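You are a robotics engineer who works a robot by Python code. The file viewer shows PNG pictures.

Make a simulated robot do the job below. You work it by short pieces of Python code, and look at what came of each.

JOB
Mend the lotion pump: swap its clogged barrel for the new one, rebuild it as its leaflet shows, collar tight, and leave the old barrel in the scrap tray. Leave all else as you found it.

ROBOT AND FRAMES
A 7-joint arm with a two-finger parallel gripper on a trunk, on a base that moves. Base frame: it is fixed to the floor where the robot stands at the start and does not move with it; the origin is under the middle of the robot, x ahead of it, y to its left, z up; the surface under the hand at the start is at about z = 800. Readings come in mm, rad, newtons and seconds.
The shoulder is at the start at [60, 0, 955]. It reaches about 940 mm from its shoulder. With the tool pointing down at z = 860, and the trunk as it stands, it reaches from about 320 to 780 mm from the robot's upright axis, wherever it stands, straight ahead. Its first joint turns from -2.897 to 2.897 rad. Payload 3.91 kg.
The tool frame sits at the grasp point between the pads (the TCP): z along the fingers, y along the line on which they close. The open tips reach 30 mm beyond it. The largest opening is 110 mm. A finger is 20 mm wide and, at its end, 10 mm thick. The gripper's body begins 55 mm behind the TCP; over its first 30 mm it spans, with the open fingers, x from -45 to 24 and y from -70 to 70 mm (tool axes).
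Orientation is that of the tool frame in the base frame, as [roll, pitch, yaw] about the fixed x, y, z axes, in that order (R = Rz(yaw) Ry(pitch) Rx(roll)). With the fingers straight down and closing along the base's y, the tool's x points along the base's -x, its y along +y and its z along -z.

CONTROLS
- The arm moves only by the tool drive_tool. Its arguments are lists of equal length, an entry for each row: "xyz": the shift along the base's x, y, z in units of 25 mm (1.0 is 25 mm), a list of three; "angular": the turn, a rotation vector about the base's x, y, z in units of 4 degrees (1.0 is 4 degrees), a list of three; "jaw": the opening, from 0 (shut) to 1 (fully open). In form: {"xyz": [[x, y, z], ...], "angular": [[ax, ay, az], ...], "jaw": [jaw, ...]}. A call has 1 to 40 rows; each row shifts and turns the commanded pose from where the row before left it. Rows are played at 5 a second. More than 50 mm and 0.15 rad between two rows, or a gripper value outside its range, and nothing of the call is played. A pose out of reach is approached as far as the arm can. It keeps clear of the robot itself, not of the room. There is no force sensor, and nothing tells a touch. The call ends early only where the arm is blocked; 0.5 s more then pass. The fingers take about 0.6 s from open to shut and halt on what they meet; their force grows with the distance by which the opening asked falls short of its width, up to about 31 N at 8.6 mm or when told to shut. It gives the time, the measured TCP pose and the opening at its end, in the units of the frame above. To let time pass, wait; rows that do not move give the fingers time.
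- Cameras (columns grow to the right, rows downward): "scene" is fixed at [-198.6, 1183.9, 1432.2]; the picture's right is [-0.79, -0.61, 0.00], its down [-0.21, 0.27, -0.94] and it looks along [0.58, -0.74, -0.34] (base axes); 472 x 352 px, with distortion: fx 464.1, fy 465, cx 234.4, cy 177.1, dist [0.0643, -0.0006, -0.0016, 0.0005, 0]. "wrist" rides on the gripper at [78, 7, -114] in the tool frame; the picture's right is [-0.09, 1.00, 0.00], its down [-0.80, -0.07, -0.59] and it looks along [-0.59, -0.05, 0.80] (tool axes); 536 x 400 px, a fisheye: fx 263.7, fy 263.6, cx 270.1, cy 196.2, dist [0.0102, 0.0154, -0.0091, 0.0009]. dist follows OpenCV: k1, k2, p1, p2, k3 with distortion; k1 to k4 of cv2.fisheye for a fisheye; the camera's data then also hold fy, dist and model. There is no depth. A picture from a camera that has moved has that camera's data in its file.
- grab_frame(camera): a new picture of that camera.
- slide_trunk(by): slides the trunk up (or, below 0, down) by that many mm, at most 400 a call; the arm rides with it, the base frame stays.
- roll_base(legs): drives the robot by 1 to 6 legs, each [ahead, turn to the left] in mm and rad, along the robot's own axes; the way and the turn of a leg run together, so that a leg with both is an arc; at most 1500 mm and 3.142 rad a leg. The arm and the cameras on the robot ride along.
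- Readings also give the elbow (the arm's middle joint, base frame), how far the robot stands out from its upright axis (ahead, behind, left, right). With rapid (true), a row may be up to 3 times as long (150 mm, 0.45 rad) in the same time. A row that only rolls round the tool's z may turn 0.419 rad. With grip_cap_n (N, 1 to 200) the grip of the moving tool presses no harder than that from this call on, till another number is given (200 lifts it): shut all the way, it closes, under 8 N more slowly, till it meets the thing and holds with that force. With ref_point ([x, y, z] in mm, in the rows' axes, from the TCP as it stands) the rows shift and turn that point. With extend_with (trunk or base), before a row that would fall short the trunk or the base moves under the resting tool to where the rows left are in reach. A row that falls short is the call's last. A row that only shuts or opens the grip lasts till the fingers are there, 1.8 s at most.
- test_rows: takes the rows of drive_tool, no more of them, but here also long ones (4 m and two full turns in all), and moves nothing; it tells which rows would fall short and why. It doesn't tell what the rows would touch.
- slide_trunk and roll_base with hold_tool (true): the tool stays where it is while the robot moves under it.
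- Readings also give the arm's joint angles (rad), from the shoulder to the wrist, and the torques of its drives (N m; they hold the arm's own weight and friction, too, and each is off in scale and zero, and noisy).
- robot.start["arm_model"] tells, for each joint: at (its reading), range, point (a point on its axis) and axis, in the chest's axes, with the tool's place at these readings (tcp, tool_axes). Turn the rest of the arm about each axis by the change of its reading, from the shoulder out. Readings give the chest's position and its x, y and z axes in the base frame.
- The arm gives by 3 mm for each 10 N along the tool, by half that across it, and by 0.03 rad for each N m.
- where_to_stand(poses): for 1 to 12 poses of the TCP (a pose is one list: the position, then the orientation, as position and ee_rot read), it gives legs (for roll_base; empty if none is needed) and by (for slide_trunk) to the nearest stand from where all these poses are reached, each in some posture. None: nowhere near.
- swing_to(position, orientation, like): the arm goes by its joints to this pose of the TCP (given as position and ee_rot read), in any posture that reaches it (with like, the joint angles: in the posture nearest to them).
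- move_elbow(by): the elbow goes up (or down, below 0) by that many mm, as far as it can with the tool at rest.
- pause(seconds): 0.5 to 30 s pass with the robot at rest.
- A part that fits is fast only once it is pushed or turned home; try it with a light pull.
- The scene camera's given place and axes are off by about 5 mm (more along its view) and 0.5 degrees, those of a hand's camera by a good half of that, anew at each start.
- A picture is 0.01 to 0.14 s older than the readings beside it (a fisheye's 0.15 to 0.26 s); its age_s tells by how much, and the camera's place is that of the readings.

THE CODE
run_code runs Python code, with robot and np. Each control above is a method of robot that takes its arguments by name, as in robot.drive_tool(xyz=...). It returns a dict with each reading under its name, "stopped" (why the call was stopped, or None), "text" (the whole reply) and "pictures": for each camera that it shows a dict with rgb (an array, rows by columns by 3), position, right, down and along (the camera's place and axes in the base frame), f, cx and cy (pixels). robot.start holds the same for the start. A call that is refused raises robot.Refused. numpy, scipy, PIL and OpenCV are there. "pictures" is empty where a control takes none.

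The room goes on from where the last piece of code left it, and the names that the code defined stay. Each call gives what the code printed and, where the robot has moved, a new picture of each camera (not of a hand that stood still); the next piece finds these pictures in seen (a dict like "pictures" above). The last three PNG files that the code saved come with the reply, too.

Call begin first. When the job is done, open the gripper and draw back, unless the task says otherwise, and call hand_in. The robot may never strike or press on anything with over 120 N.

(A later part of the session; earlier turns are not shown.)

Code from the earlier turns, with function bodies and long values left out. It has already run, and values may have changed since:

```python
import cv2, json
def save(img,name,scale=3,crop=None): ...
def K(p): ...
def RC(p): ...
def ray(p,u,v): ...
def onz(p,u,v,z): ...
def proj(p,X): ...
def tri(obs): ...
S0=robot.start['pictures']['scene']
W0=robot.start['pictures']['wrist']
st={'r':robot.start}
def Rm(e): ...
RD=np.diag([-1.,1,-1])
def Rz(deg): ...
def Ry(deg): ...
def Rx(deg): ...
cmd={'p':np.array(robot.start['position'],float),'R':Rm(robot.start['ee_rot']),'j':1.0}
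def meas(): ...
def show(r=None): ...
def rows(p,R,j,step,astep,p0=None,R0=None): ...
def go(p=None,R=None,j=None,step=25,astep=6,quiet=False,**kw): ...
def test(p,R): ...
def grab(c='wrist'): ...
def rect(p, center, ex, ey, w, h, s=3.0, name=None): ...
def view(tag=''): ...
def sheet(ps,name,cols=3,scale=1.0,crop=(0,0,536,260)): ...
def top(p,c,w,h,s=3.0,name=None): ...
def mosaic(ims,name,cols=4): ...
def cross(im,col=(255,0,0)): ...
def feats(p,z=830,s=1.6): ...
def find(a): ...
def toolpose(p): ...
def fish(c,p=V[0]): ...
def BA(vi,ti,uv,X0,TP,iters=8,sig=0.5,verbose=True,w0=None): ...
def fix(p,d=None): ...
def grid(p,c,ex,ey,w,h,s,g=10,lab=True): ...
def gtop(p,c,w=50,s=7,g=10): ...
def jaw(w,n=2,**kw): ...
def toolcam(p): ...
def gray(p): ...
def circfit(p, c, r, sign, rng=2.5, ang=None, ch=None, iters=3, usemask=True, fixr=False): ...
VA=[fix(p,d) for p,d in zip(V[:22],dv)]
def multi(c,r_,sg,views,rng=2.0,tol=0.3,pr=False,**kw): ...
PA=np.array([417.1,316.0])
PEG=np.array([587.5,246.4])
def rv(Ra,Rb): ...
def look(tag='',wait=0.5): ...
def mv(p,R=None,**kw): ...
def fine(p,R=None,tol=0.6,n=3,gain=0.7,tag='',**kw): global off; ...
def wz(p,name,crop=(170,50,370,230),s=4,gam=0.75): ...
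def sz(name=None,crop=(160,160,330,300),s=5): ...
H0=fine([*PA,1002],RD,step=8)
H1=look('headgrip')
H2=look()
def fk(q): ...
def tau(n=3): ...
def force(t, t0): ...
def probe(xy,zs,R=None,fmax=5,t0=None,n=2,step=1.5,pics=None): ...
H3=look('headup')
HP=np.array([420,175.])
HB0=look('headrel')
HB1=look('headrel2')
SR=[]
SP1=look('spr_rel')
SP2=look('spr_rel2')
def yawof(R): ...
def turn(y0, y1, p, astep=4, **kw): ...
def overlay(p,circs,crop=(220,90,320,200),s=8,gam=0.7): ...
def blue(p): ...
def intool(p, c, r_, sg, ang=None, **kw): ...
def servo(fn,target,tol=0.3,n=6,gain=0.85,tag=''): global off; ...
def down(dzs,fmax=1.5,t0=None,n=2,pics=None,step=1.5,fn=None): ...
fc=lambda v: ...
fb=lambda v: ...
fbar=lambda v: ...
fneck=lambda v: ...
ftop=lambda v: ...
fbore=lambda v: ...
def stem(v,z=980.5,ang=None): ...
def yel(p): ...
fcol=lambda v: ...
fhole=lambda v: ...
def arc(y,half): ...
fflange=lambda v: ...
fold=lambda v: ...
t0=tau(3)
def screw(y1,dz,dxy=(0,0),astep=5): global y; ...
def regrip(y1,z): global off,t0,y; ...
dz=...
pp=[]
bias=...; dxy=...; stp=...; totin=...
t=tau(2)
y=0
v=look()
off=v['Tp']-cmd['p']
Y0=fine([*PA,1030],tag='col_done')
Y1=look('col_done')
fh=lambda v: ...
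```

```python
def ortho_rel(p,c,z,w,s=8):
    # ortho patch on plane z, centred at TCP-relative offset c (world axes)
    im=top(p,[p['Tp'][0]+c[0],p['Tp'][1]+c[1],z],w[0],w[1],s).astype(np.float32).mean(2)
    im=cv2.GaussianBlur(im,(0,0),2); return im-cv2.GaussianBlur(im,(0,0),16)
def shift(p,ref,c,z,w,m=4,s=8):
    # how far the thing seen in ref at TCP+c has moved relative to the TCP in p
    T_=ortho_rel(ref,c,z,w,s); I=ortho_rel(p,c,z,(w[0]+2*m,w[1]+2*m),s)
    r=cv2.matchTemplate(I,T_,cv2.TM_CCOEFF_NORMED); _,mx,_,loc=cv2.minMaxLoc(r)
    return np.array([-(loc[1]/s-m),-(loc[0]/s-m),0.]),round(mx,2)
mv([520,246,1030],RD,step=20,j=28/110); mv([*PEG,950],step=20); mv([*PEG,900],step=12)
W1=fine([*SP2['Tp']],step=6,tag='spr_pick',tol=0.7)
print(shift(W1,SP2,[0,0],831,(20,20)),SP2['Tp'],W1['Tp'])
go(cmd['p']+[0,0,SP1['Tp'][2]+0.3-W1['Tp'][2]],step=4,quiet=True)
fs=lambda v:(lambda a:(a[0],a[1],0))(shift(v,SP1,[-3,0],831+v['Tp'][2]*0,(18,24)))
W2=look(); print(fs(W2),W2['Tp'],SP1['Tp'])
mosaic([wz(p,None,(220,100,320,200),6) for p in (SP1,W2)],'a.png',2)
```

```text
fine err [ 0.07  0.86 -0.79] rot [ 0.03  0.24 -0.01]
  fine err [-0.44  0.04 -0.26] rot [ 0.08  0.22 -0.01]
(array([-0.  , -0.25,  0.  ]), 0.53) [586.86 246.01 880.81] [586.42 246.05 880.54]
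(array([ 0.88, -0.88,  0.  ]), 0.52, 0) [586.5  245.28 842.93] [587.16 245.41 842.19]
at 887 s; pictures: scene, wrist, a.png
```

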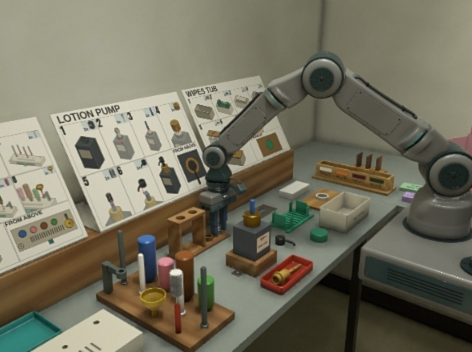

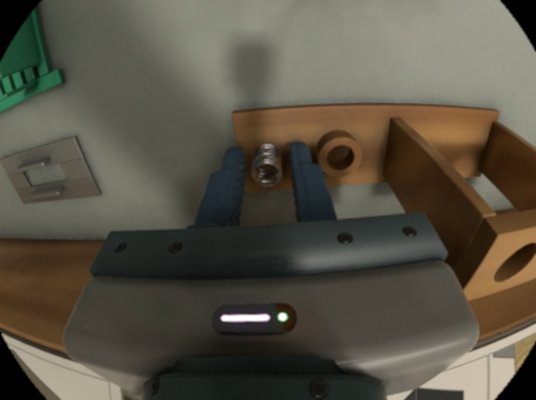

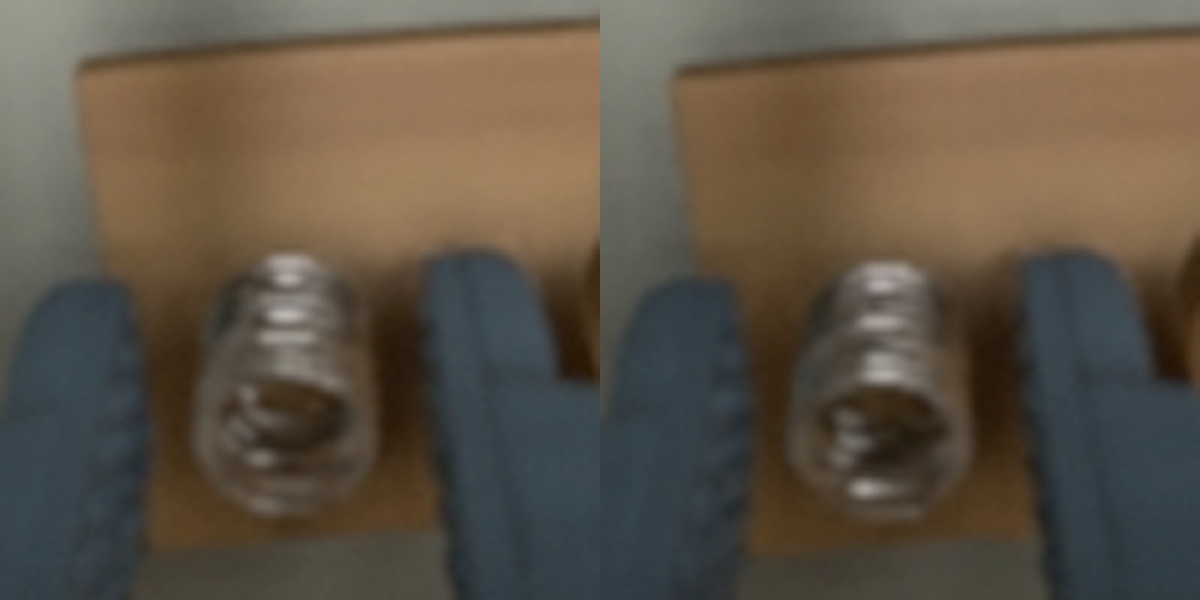

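```python
go(cmd['p']+[0.7,-0.5,-0.5],quiet=True); W3=look(); print(fs(W3),W3['Tp'])
t0=tau(2); jaw(22,3); jaw(0,7,grip_cap_n=10); W4=look('sprgrip2'); print(force(tau(2),t0))
go(cmd['p']+[0,0,16],step=2,quiet=True); print(force(tau(1),t0))
go(cmd['p']+[0,0,30],step=8,quiet=True); go(cmd['p']+[0,0,160],step=20,quiet=True)
mv([*PA,1050],step=15); W5=fine([416.8,316.1,1030],step=4,tag='spr_over')
fc2=lambda v:intool(v,[*PA,943],21.2,-1,np.r_[100:261:5],ch=yel(v),fixr=True)
for p in SR[1:]+[W5]: print(fc2(p),p['Tp'])
mosaic([wz(p,None,(225,90,315,200),7) for p in (SR[-1],W5)],'a.png',2)
```

```text
(array([-0.38,  0.12,  0.  ]), 0.55, 0) [587.71 244.9  843.31]
jaw 22 -> 21.7 None
jaw 0 -> 17.5 None
[-0.07  0.13  0.3 ]
[-0.29 -0.11  0.15]
  fine err [-0.01  0.27  0.74] rot [0.04 0.26 0.02]
(array([  0.7 ,  -0.84, -60.74]), np.float64(21.2), 0.11) [ 416.69  317.81 1003.74]
(array([  0.33,   0.45, -72.53]), np.float64(21.2), 0.2) [ 417.21  316.16 1015.53]
(array([  0.32,  -0.  , -78.08]), np.float64(21.2), 0.11) [ 416.87  316.36 1021.08]
(array([  0.96,  -0.17, -86.99]), np.float64(21.2), 0.1) [ 416.2   316.14 1029.99]
(array([  1.08,  -0.14, -87.74]), np.float64(21.2), 0.11) [ 416.79  316.37 1030.74]
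at 904 s; pictures: scene, wrist, a.png
```

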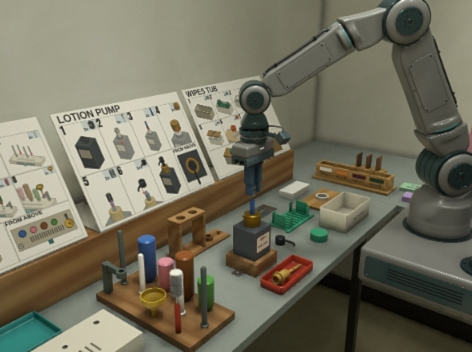

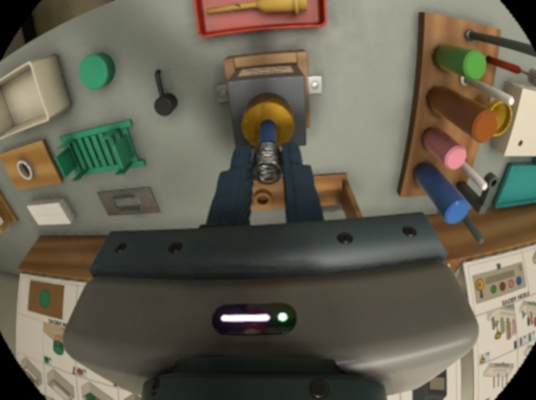

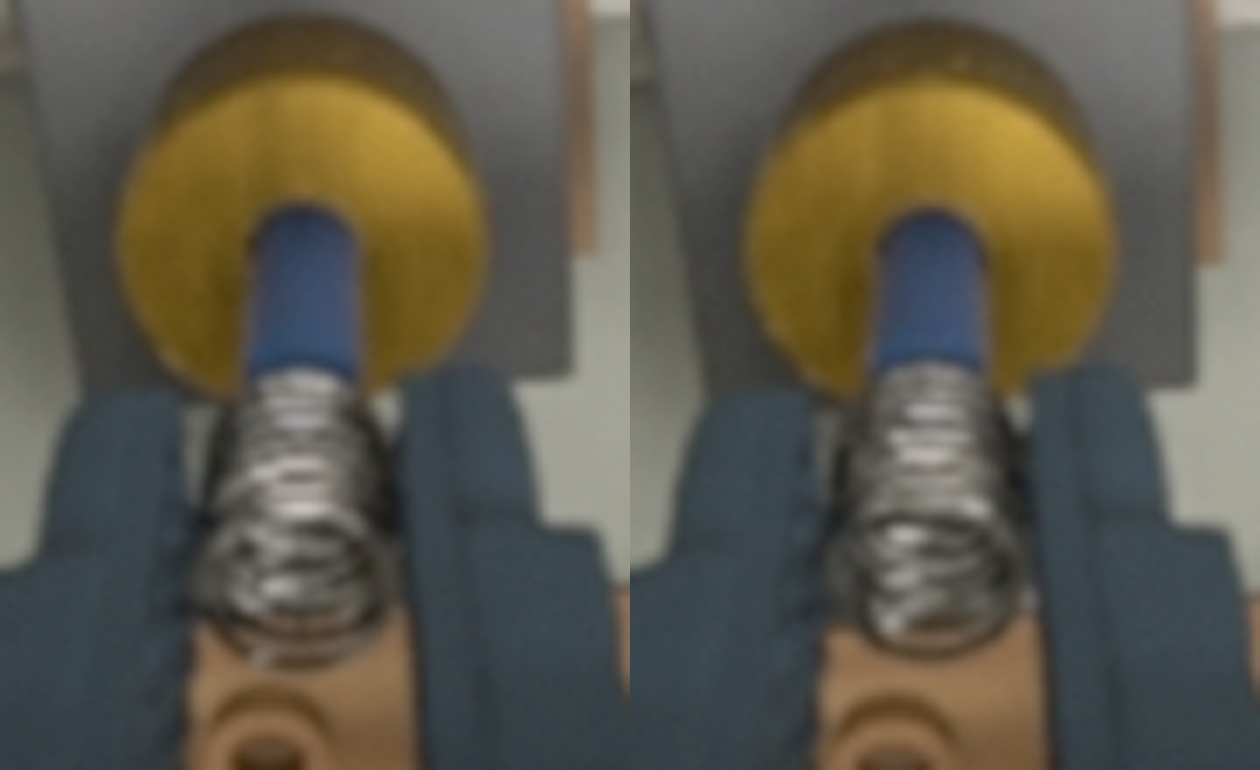

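```python
go(cmd['p']+[0.7,0,-7],step=2,quiet=True)
W6=servo(fc2,[0.1,-0.1],tol=0.35,gain=0.6)
t0=tau(3); pp=[W6]
v=down([2.5,1.5,1.5,1.5,2,4,8,8,8],fmax=0.8,t0=t0,pics=pp,step=1.5)
mosaic([wz(p,None,(225,100,315,200),4) for p in pp],'a.png',5)
```

```text
servo (array([  0.41,   0.29, -80.35]), np.float64(21.2), 0.11) e [0.31 0.39] Tp [ 416.27  315.81 1023.35]
  servo (array([  0.32,  -0.01, -80.35]), np.float64(21.2), 0.11) e [0.22 0.09] Tp [ 416.27  315.81 1023.35]
  at [ 417.48  317.03 1020.46] F [-0.  -0.1 -0.3] w 17.5 
  at [ 417.68  316.92 1019.61] F [-0.2 -0.   0.1] w 17.5 
  at [ 417.32  317.11 1018.38] F [-0.   0.1 -0.3] w 17.5 
  at [ 417.18  317.47 1017.27] F [ 0.1 -0.1 -0.3] w 17.5 
  at [ 417.88  316.07 1014.72] F [ 0.  -0.  -0.2] w 17.5 
  at [ 417.32  315.46 1009.8 ] F [ 0.   0.1 -0.4] w 17.5 
  at [ 417.85  316.67 1003.17] F [ 0.1  0.  -0.1] w 17.5 
  at [417.99 315.97 994.6 ] F [ 0.2  0.1 -0.5] w 17.5 
  at [417.32 316.29 986.87] F [ 0.2  0.2 -0.3] w 17.5
at 926 s; pictures: scene, wrist, a.png
```

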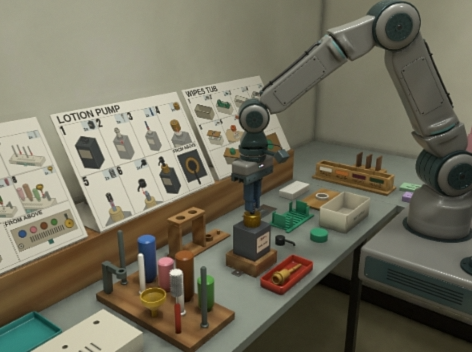

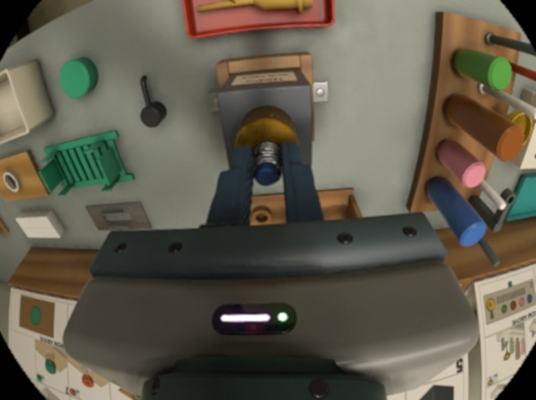

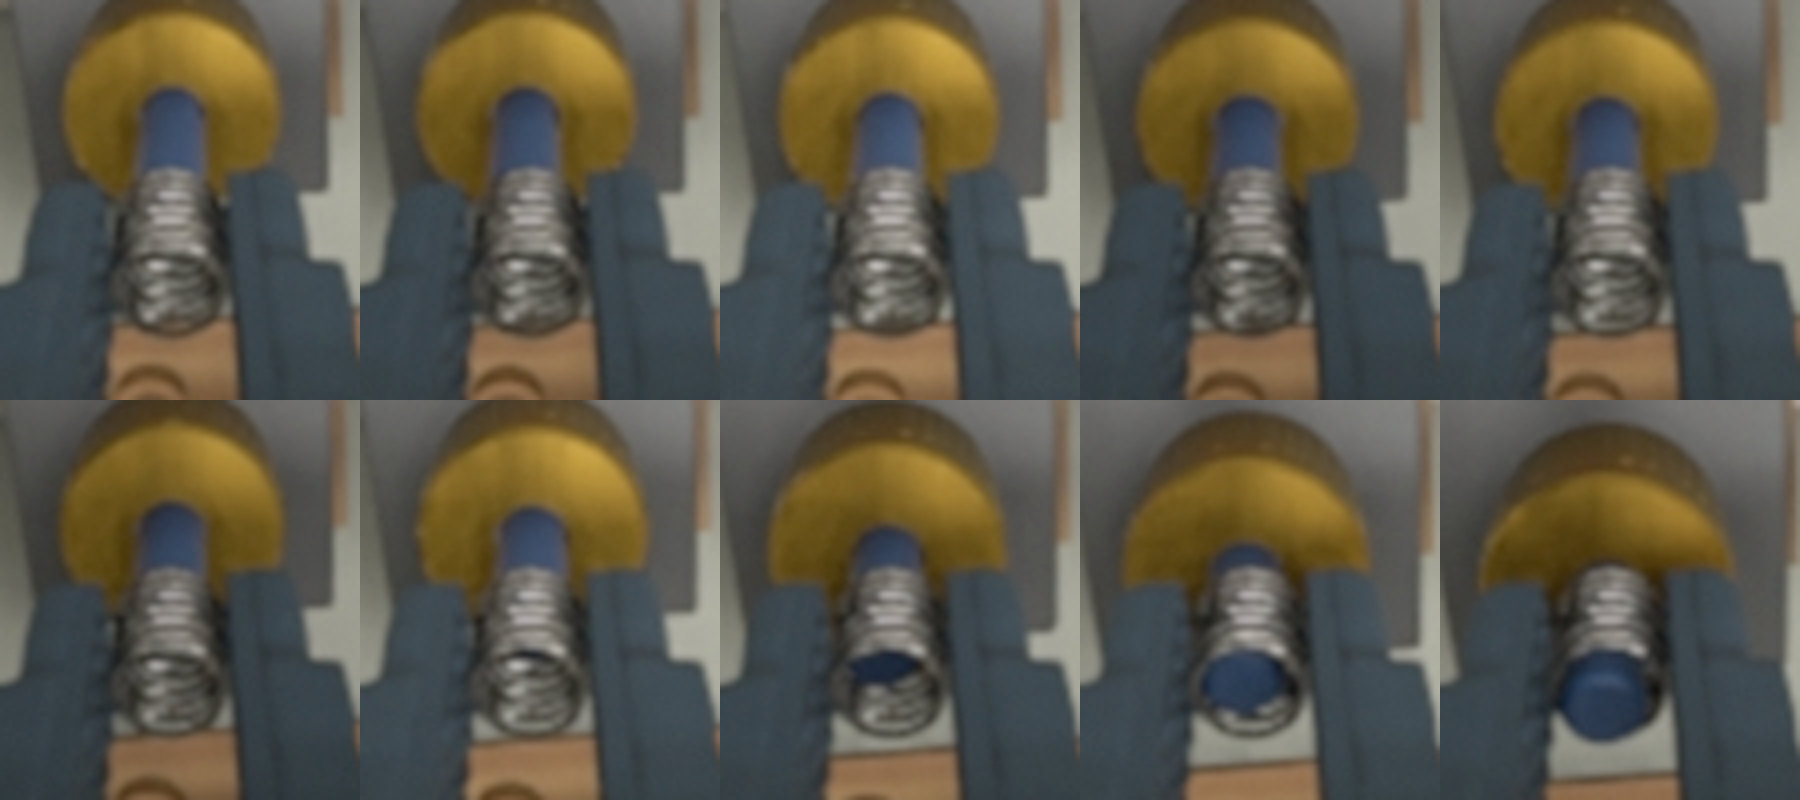

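```python
go(cmd['p']+[-0.3,-0.3,0],quiet=True)
v=down([3,1.5,1,1,1,1,1],fmax=0.8,t0=t0,step=1.5)
go(cmd['p']+[0,0,0.7],quiet=True); jaw(21,3); jaw(34,3); W7=look('spr_rel')
go(cmd['p']+[0,0,44],step=5,quiet=True); W8=look('spr_rel2')
print(stem(W8),fh(W8),W8['Tp'])
go(cmd['p']+[0,0,20],step=10,quiet=True)
mv([*HP,1045],step=20,j=40/110,grip_cap_n=200); mv([*HP,900],step=20)
X0_=fine([*HB1['Tp']],step=6,tag='head_pick',tol=0.7)
fhd=lambda v:intool(v,[420,175.7,820.5],13.6,1,np.r_[-110:111:5])
for p in (HB0,HB1,X0_): print(fhd(p),p['Tp'])
mosaic([wz(p,None,(200,70,340,210),4) for p in (W7,W8,X0_)],'a.png',3)
```

```text
at [417.17 317.34 985.35] F [ 0.1  0.1 -0.1] w 17.5 
  at [417.09 316.43 981.88] F [ 0.1  0.1 -0. ] w 17.5 
  at [417.09 316.43 981.88] F [ 0.2  0.2 -0.1] w 17.5 
  at [417.31 316.3  981.23] F [ 0.2 -0.1  1.4] w 17.5 
jaw 21 -> 21.4 None
jaw 34 -> 34.3 None
(array([417.38, 316.16, 980.5 ]), np.float64(6.038266199741374), 0.11584570232474486) (array([418.45, 315.88, 943.  ]), np.float64(21.605301077649916), 0.08921306057325204) [ 418.07  315.71 1025.72]
  fine err [-0.18  0.61  0.15] rot [0.01 0.2  0.04]
(array([ -0.34,  -0.29, -10.51]), np.float64(13.34), 0.17) [419.32 175.99 831.01]
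(array([ -1.01,  -0.4 , -58.68]), np.float64(13.74), 0.1) [420.04 176.02 879.18]
(array([ -1.4 ,  -0.8 , -58.83]), np.float64(13.61), 0.1) [419.87 176.63 879.33]
at 944 s; pictures: scene, wrist, a.png
```

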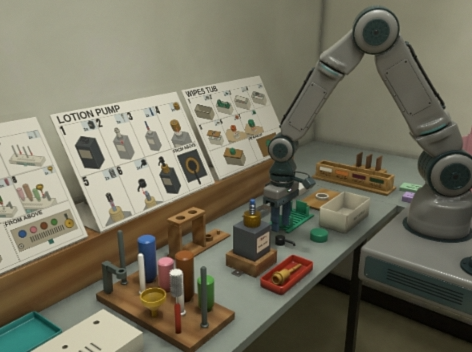

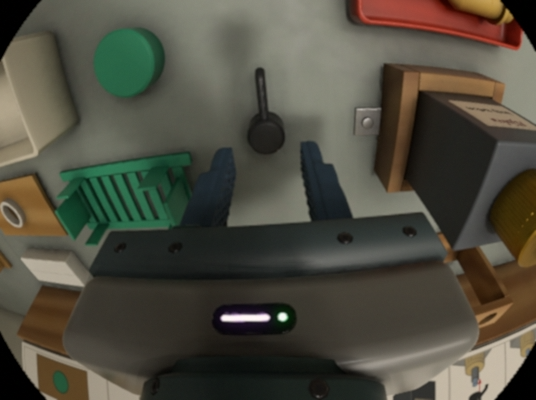

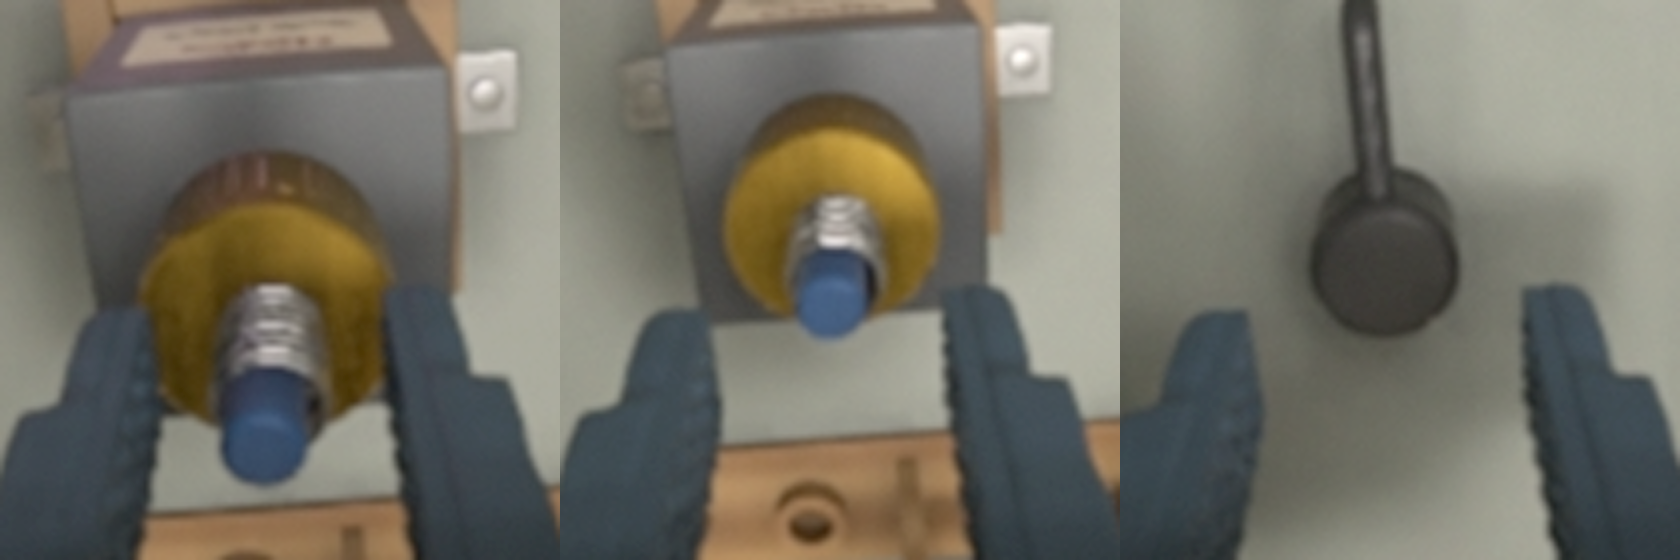

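```python
go(cmd['p']+[-0.7,-0.5,-40],step=5,quiet=True); v=look(); go(cmd['p']+[0,0,832.2-v['Tp'][2]],step=1.5,quiet=True)
X1=servo(fhd,[-0.4,-0.2],tol=0.45,gain=0.6,n=4)
t0=tau(2); jaw(31,3); jaw(0,5); X2_=look('headgrip2'); print(X2_['Tp'],force(tau(2),t0))
go(cmd['p']+[0,0,20],step=4,quiet=True); X3=look()
mv([*HP,1050],step=20); mv([*PA,1050],step=15); X4=fine([417.2,316.1,1030],step=4,tag='head_over')
def hin(p,z): return circfit(toolcam(p),[0,0,z],13.5,1,ang=np.r_[135:226:3],usemask=False,fixr=True,rng=2)
print('in hand before',hin(H3,10.3),'now',hin(X4,X2_['Tp'][2]-820.5),hin(X3,X2_['Tp'][2]-820.5))
fc3=lambda v:intool(v,[*PA,943],21.2,-1,np.r_[100:166:3,195:261:3],ch=yel(v),fixr=True)
HR=[p for p in (H0,H1,H2,H3)]
for p in HR+[X4,W8]: print(fc3(p),p['Tp'])
mosaic([wz(p,None,(215,70,325,200),6) for p in (H3,X4)],'a.png',2)
```

```text
servo (array([ -0.33,  -1.07, -12.06]), np.float64(13.57), 0.19) e [ 0.07 -0.87] Tp [419.36 176.47 832.56]
  servo (array([ -0.22,   0.32, -11.88]), np.float64(13.44), 0.12) e [0.18 0.52] Tp [418.91 175.5  832.38]
  servo (array([ -0.22,   0.29, -11.82]), np.float64(13.46), 0.1) e [0.18 0.49] Tp [418.9  175.5  832.32]
  servo (array([ -0.24,   0.37, -11.82]), np.float64(13.47), 0.18) e [0.16 0.57] Tp [418.9  175.5  832.32]
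jaw 31 -> 31.4 None
jaw 0 -> 26.9 None
[418.9  175.83 831.87] [-0.1   0.22 -0.25]
  fine err [-1.85 -0.03  1.05] rot [-0.05  0.26 -0.01]
  fine err [0.17 0.13 1.57] rot [-0.1   0.25 -0.01]
  fine err [-0.23 -0.6   0.58] rot [-0.14  0.25 -0.05]
  last err [-0.13 -0.4   0.38]
in hand before (array([ 1.19, -0.03, 10.3 ]), np.float64(13.5), 0.10921850074704684) now (array([ 0.26, -0.19, 11.37]), np.float64(13.5), 0.09824708366935471) (array([ 0.41,  0.19, 11.37]), np.float64(13.5), 0.18382276089384517)
(array([ -0.02,  -0.57, -59.53]), np.float64(21.2), 0.13) [ 417.48  316.51 1002.53]
(array([ -0.05,  -0.89, -59.33]), np.float64(21.2), 0.11) [ 417.48  316.89 1002.33]
(array([ -0.62,  -0.08, -62.86]), np.float64(21.2), 0.11) [ 418.52  316.29 1005.86]
(array([   0.14,   -0.51, -101.21]), np.float64(21.2), 0.1) [ 417.18  317.05 1044.21]
(array([  0.39,  -0.22, -87.38]), np.float64(21.2), 0.11) [ 417.07  315.7  1030.38]
(array([  0.23,   0.05, -82.72]), np.float64(21.2), 0.19) [ 418.07  315.71 1025.72]
at 967 s; pictures: scene, wrist, a.png
```

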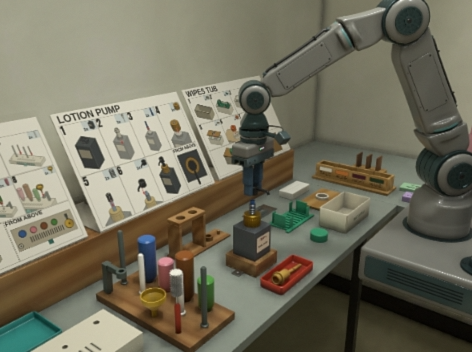

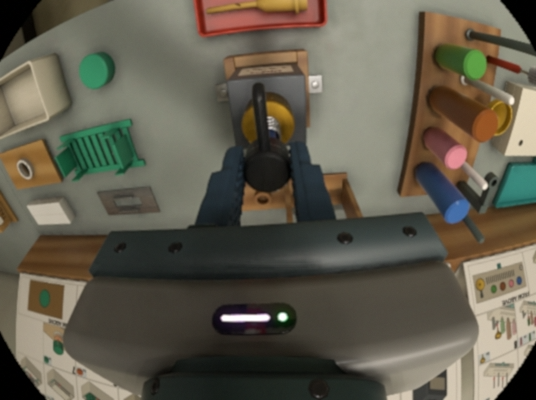

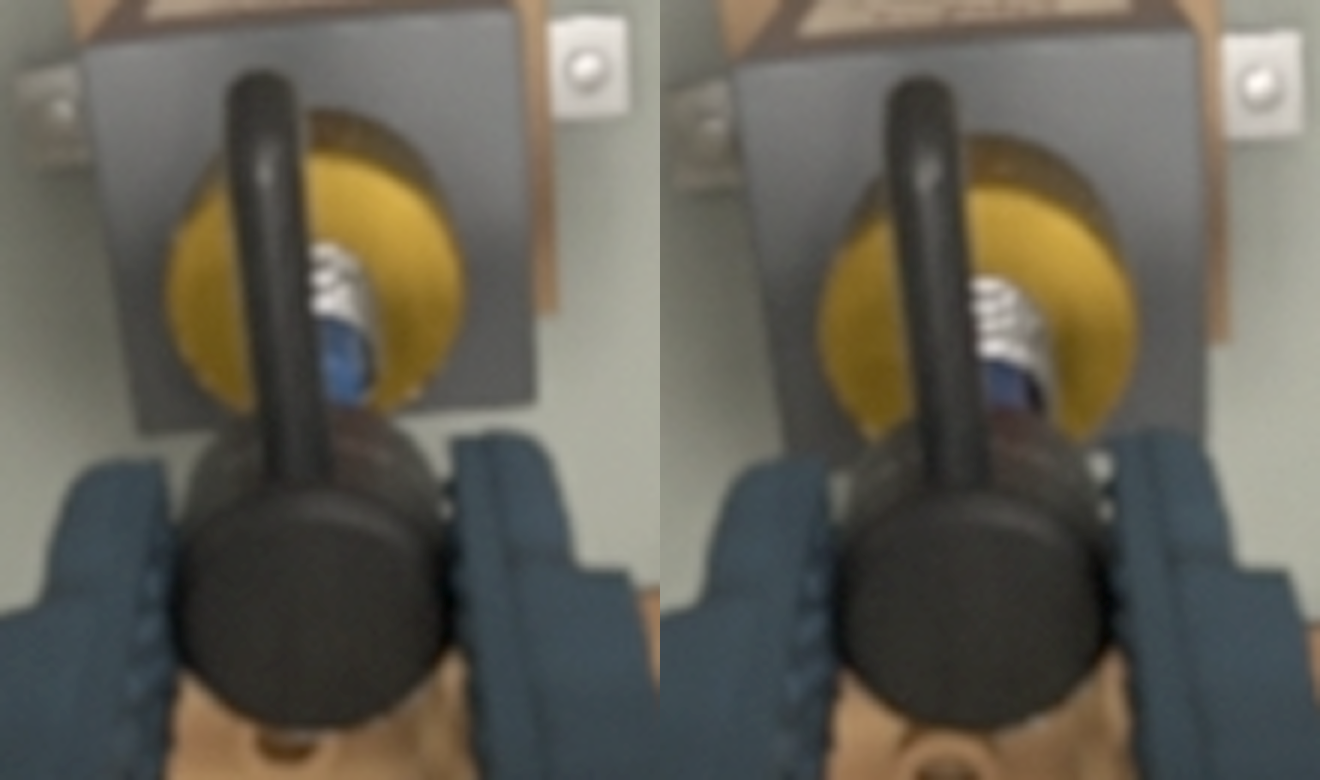

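```python
go(cmd['p']+[0,0,-12],step=2.5,quiet=True)
X5=servo(fc3,[0.55,-0.2],tol=0.35,gain=0.6,n=5)
t0=tau(3); pp=[X5]
v=down([2,1.5,1,1,1,1,1,1,1,1,1,1,1],fmax=5,t0=t0,pics=pp,step=1,fn=fc3)
mosaic([wz(p,None,(215,70,325,200),3) for p in pp[::3]+[v]],'a.png',6); sz('b.png',(215,170,295,280),6);
```

```text
servo (array([  0.13,  -0.18, -74.64]), np.float64(21.2), 0.11) e [-0.42  0.02] Tp [ 416.71  315.88 1017.64]
  servo (array([  0.02,  -0.15, -74.65]), np.float64(21.2), 0.11) e [-0.53  0.05] Tp [ 416.71  315.88 1017.65]
  servo (array([  0.91,   0.06, -75.34]), np.float64(21.2), 0.1) e [0.36 0.26] Tp [ 416.69  316.62 1018.34]
  servo (array([  1.02,  -0.09, -75.19]), np.float64(21.2), 0.1) e [0.47 0.11] Tp [ 416.69  316.82 1018.19]
  servo (array([  0.06,  -0.95, -74.87]), np.float64(21.2), 0.11) e [-0.49 -0.75] Tp [ 417.55  317.54 1017.87]
  at [ 417.84  316.05 1015.73] F [-0.   0.1 -0.1] w 26.9 (array([  0.07,   0.4 , -72.73]), np.float64(21.2), 0.11)
  at [ 416.59  317.04 1014.05] F [ 0.2  0.1 -0.3] w 26.9 (array([  0.21,  -1.03, -71.05]), np.float64(21.2), 0.11)
  at [ 416.94  316.94 1013.16] F [ 0.1  0.2 -0.1] w 26.9 (array([ -0.39,  -0.56, -70.16]), np.float64(21.2), 0.13)
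  at [ 416.64  317.22 1011.38] F [-0.   0.   0.1] w 26.9 (array([  0.11,  -0.04, -68.38]), np.float64(21.2), 0.15)
  at [ 416.81  316.79 1009.84] F [0.2 0.1 0.8] w 26.9 (array([  0.03,  -0.24, -66.84]), np.float64(21.2), 0.15)
  at [ 416.83  317.65 1010.5 ] F [ 0.1 -0.   1.5] w 26.9 (array([  0.31,  -0.54, -67.5 ]), np.float64(21.2), 0.1)
  at [ 419.07  315.71 1010.16] F [-0.1  0.   2.1] w 26.9 (array([ -0.04,   0.06, -67.16]), np.float64(21.2), 0.19)
  at [ 417.14  315.78 1008.93] F [0.2 0.3 2.4] w 26.9 (array([  0.11,  -0.18, -65.93]), np.float64(21.2), 0.19)
  at [ 417.14  315.77 1008.93] F [0.1 0.3 2.5] w 26.9 (array([  0.09,  -0.15, -65.93]), np.float64(21.2), 0.2)
  at [ 417.53  316.76 1008.01] F [0.2 0.2 3.1] w 26.9 (array([  0.1 ,   0.03, -65.01]), np.float64(21.2), 0.2)
  at [ 417.1   315.63 1006.72] F [0.2 0.2 4.6] w 26.9 (array([  0.16,  -0.16, -63.72]), np.float64(21.2), 0.19)
  at [ 417.1   315.63 1006.72] F [0.3 0.3 4.6] w 26.9 (array([  0.14,  -0.17, -63.72]), np.float64(21.2), 0.1)
  at [ 416.71  315.49 1005.61] F [0.  0.1 4.4] w 26.9 (array([  0.37,  -0.36, -62.61]), np.float64(21.2), 0.11)
at 993 s; pictures: scene, wrist, a.png, b.png
```

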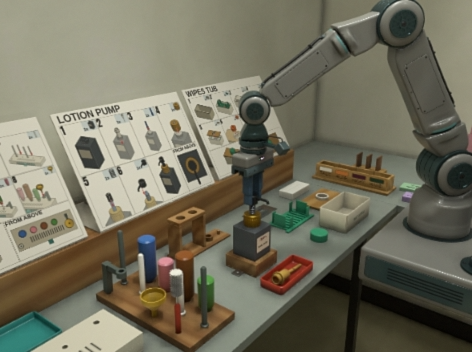

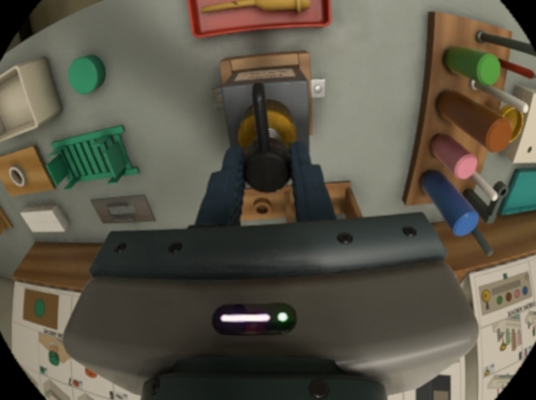

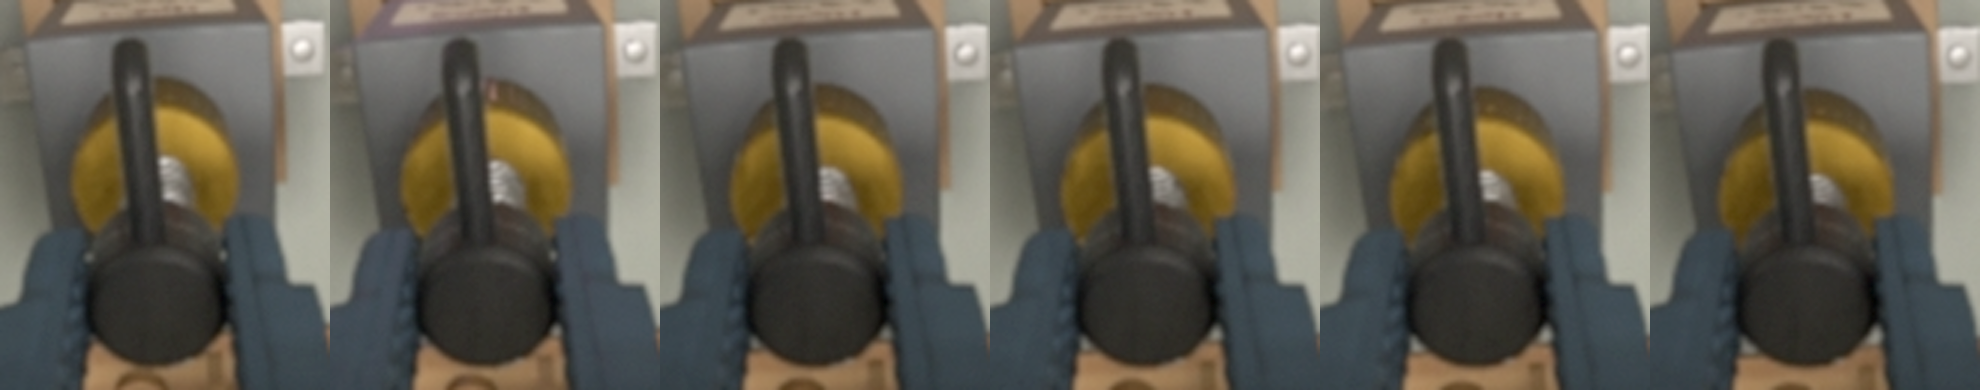

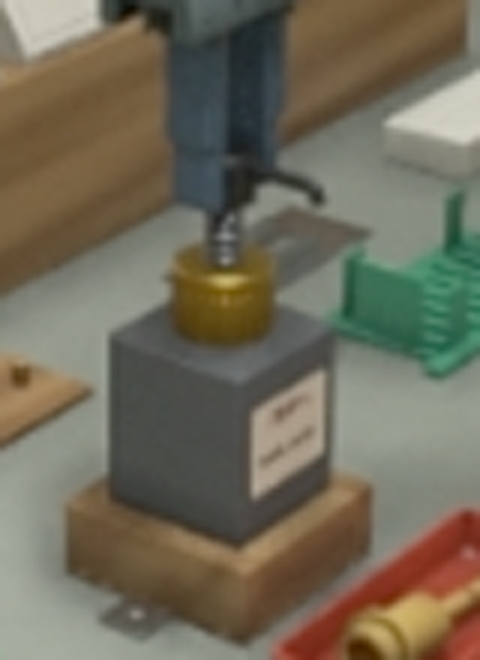

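```python
pp=[]
v=down([1]*9,fmax=14,t0=t0,pics=pp,step=1)
print(hin(v,11.37))
mosaic([wz(p,None,(215,70,325,200),5) for p in (H1,v)],'a.png',2)
```

```text
at [ 417.79  316.31 1004.01] F [0.1 0.3 4.1] w 26.9 
  at [ 417.46  315.25 1003.63] F [0.  0.2 4.2] w 26.9 
  at [ 417.46  315.25 1003.58] F [0.2 0.2 3.6] w 26.9 
  at [ 417.47  315.34 1003.34] F [0.3 0.  5.3] w 26.9 
  at [ 417.48  315.4  1003.29] F [ 0.  -0.1  7.4] w 26.9 
  at [ 417.24  315.89 1002.7 ] F [1.  0.6 9. ] w 26.9 
  at [ 417.38  316.01 1002.64] F [ 0.  -0.1 10.7] w 26.9 
  at [ 417.43  316.05 1002.62] F [-0.  -0.3 14. ] w 26.9 
  at [ 417.44  316.06 1002.62] F [-0.1 -0.2 14.4] w 26.9 
(array([ 0.  ,  0.19, 11.37]), np.float64(13.5), 0.09284609692882129)
at 1006 s; pictures: scene, wrist, a.png
```

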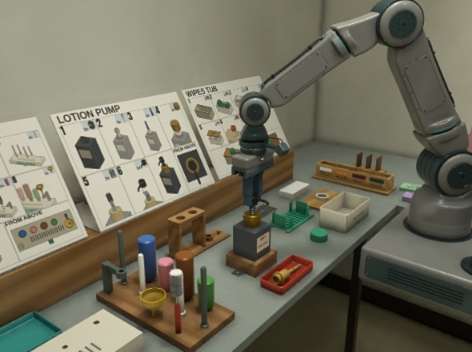

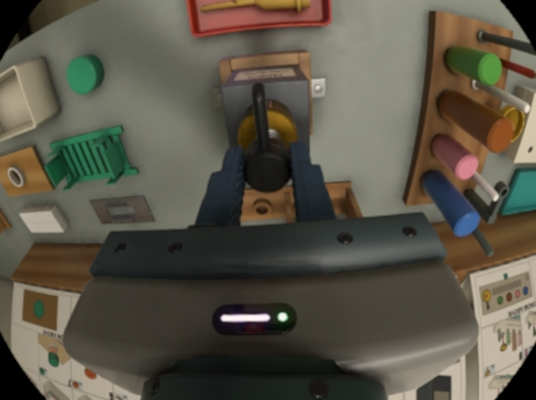

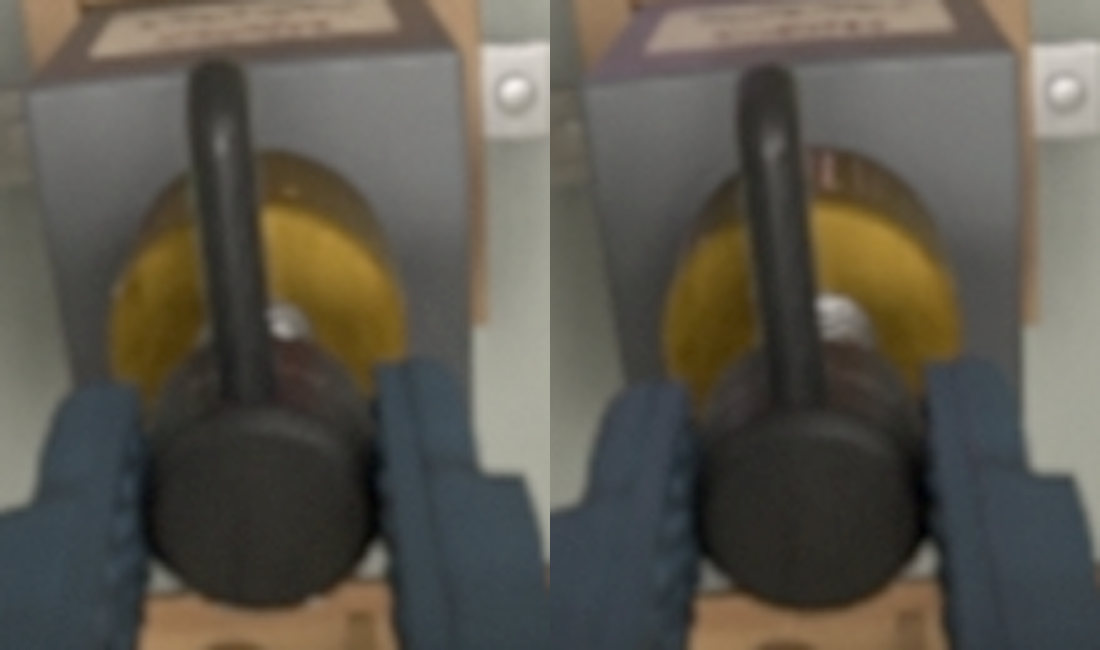

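```python
zhome=cmd['p'][2]
go(cmd['p']+[0,0,5],step=1.5,quiet=True)
for i in range(7):
    f=force(tau(2),t0); v=look(wait=0); print('up',round(cmd['p'][2]-zhome,1),v['Tp'],f.round(1))
    if f[2]<-1.5: break
    go(cmd['p']+[0,0,1],quiet=True)
go([cmd['p'][0],cmd['p'][1],zhome],step=1,quiet=True); f=force(tau(2),t0); v=look(wait=0); print('home',v['Tp'],f.round(1))
go(cmd['p']+[0,0,4.5],step=1.5,quiet=True); f=force(tau(2),t0); print('eased',look(wait=0)['Tp'],f.round(1))
jaw(30,3); jaw(46,3); Z0=look('head_rel')
go(cmd['p']+[0,0,50],step=6,quiet=True); Z1=look('head_rel2')
mosaic([wz(p,None,(215,70,325,200),5) for p in (H0,Z0,Z1)],'a.png',3)
```

```text
up 5.0 [ 417.51  315.89 1003.26] [ 0.8 -0.9  5.5]
up 6.0 [ 417.59  315.9  1003.25] [ 0.3 -0.2  5.3]
up 7.0 [ 417.6   315.9  1003.23] [ 0.2 -0.   3.9]
up 8.0 [ 417.59  316.58 1003.4 ] [ 0.1 -0.   0.6]
up 9.0 [ 417.54  316.55 1003.95] [0.1 0.1 0. ]
up 10.0 [ 417.7   316.66 1004.67] [ 0.3  0.2 -0. ]
up 11.0 [ 418.06  316.45 1005.07] [ 0.   0.  -0.2]
home [ 417.27  316.38 1003.27] [-0.3 -0.7 14.2]
eased [ 417.39  316.56 1003.32] [-0.2 -0.5  7.4]
jaw 30 -> 30.1 None
jaw 46 -> 45.9 None
at 1027 s; pictures: scene, wrist, a.png
```

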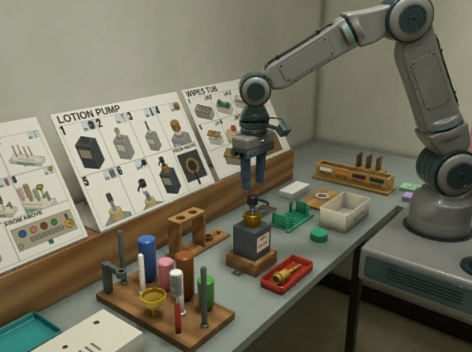

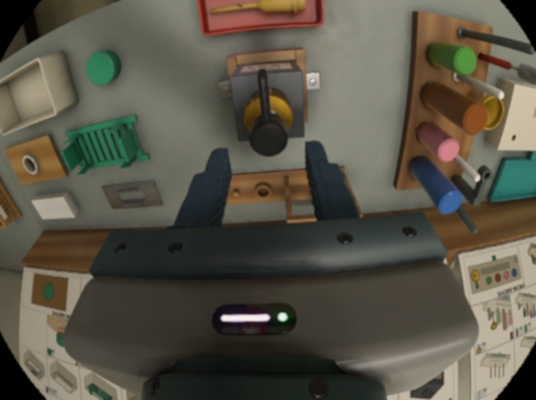

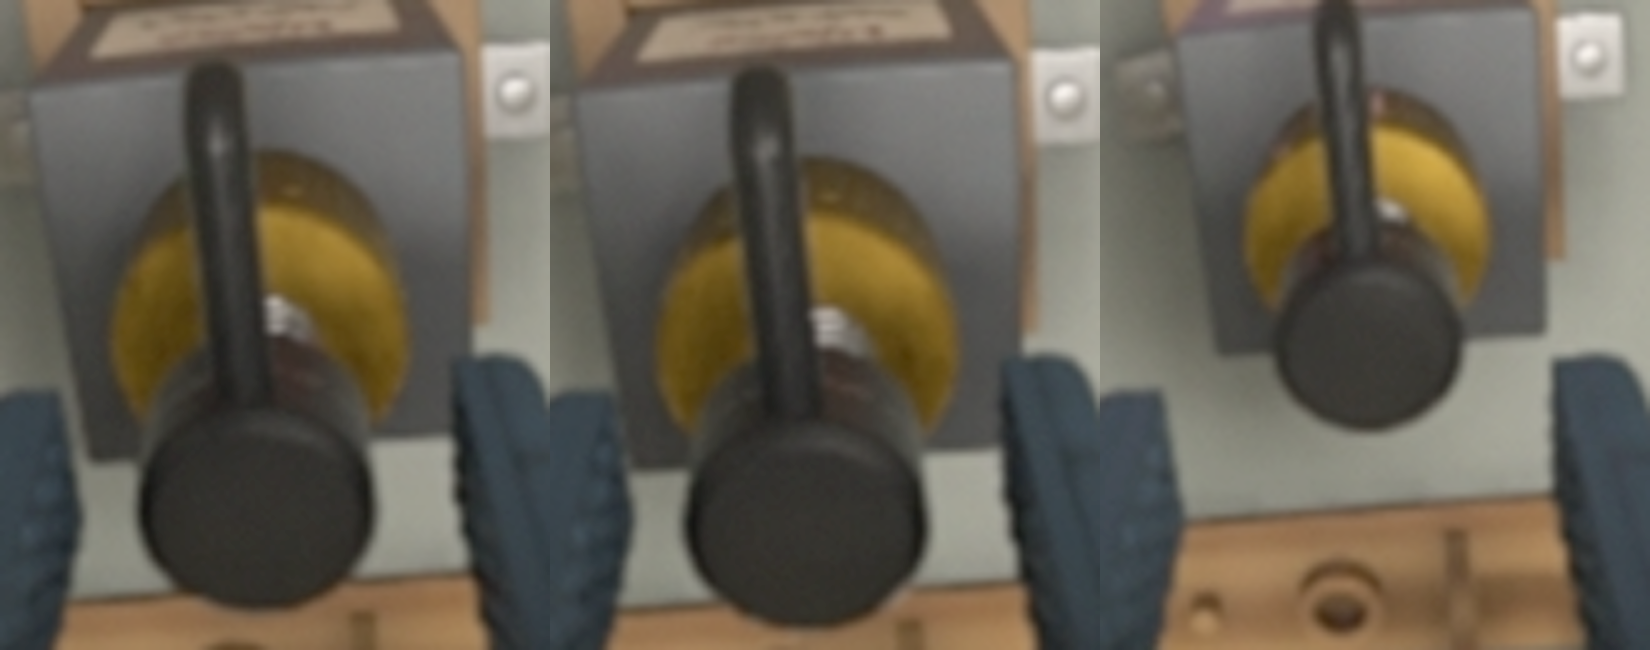

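```python
mv([418,240,1090],step=20,j=1.0); mv([418,220,1080],Rz(90)@Ry(-20)@RD)
mv([418,235,1020],Rz(90)@Ry(-40)@RD); mv([419,235,983],Rz(90)@Ry(-60)@RD); Z2=look('final_side')
mosaic([grid(p,[410,316,945],[1,0,0],[0,0,-1],110,120,7) for p in (VA[21],Z2)],'a.png',2)
mv([418,235,1020],Rz(90)@Ry(-40)@RD); mv([418,240,1090],Rz(90)@Ry(-10)@RD)
mv([400,316,1110],RD); Z3=look('final_top')
wz(Z3,'b.png',(130,0,410,220),4);
```

```text
at 1042 s; pictures: scene, wrist, a.png, b.png
```

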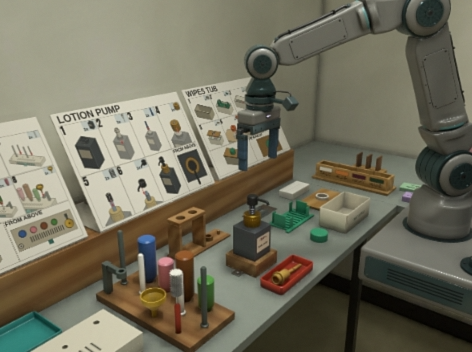

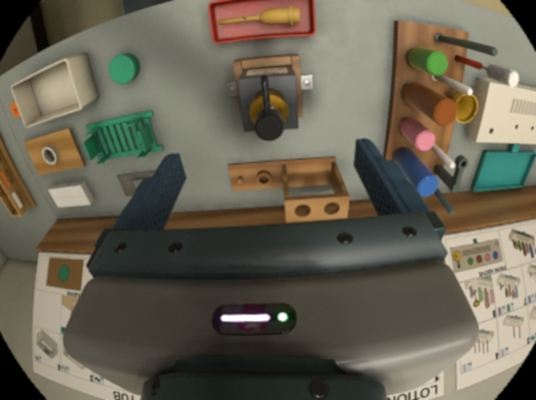

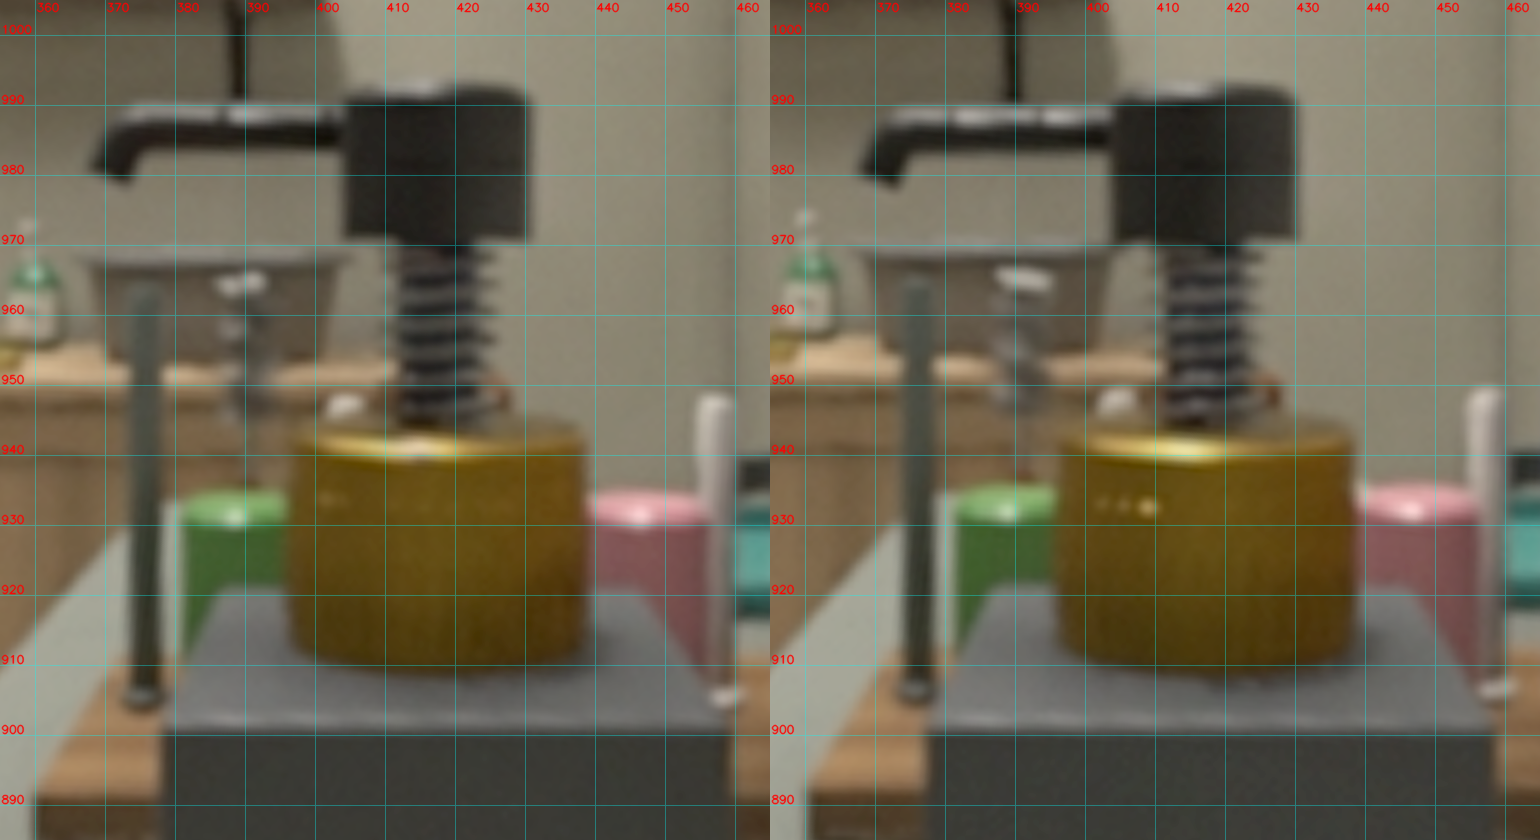

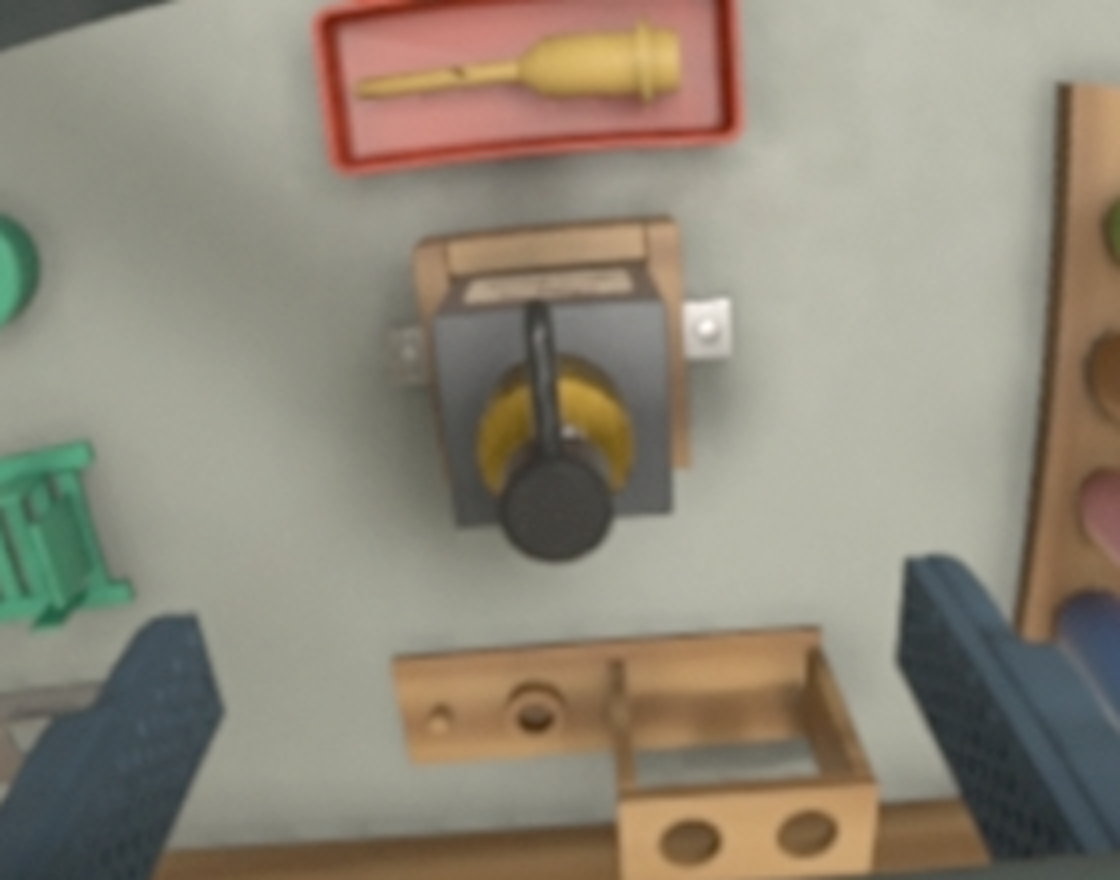

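```python
mv([436,34,1229],RD,step=25)
r=robot.slide_trunk(by=-100); st['r']=r; cmd['p']=cmd['p']-[0,0,100]; show()
Sf=grab('scene'); Wf=grab('wrist')
mosaic([wz(p,None,(60,130,440,352),2.2,1) for p in (S0,Sf)]+[cv2.resize(p['rgb'][:313],(836,488)) for p in (W0,Wf)],'a.png',2)
```

```text
t 1046.3 pos [437.2, 35.8, 1131.1] rot [-3.141, 0.003, -3.139] w 109.7 stop None
  q [-0.585, -0.035, -0.478, 1.709, -0.017, 1.461, 0.108] tau [0.06, -5.89, 0.59, -6.84, 0.12, -0.01, -0.01]
at 1046 s; pictures: scene, wrist, a.png
```

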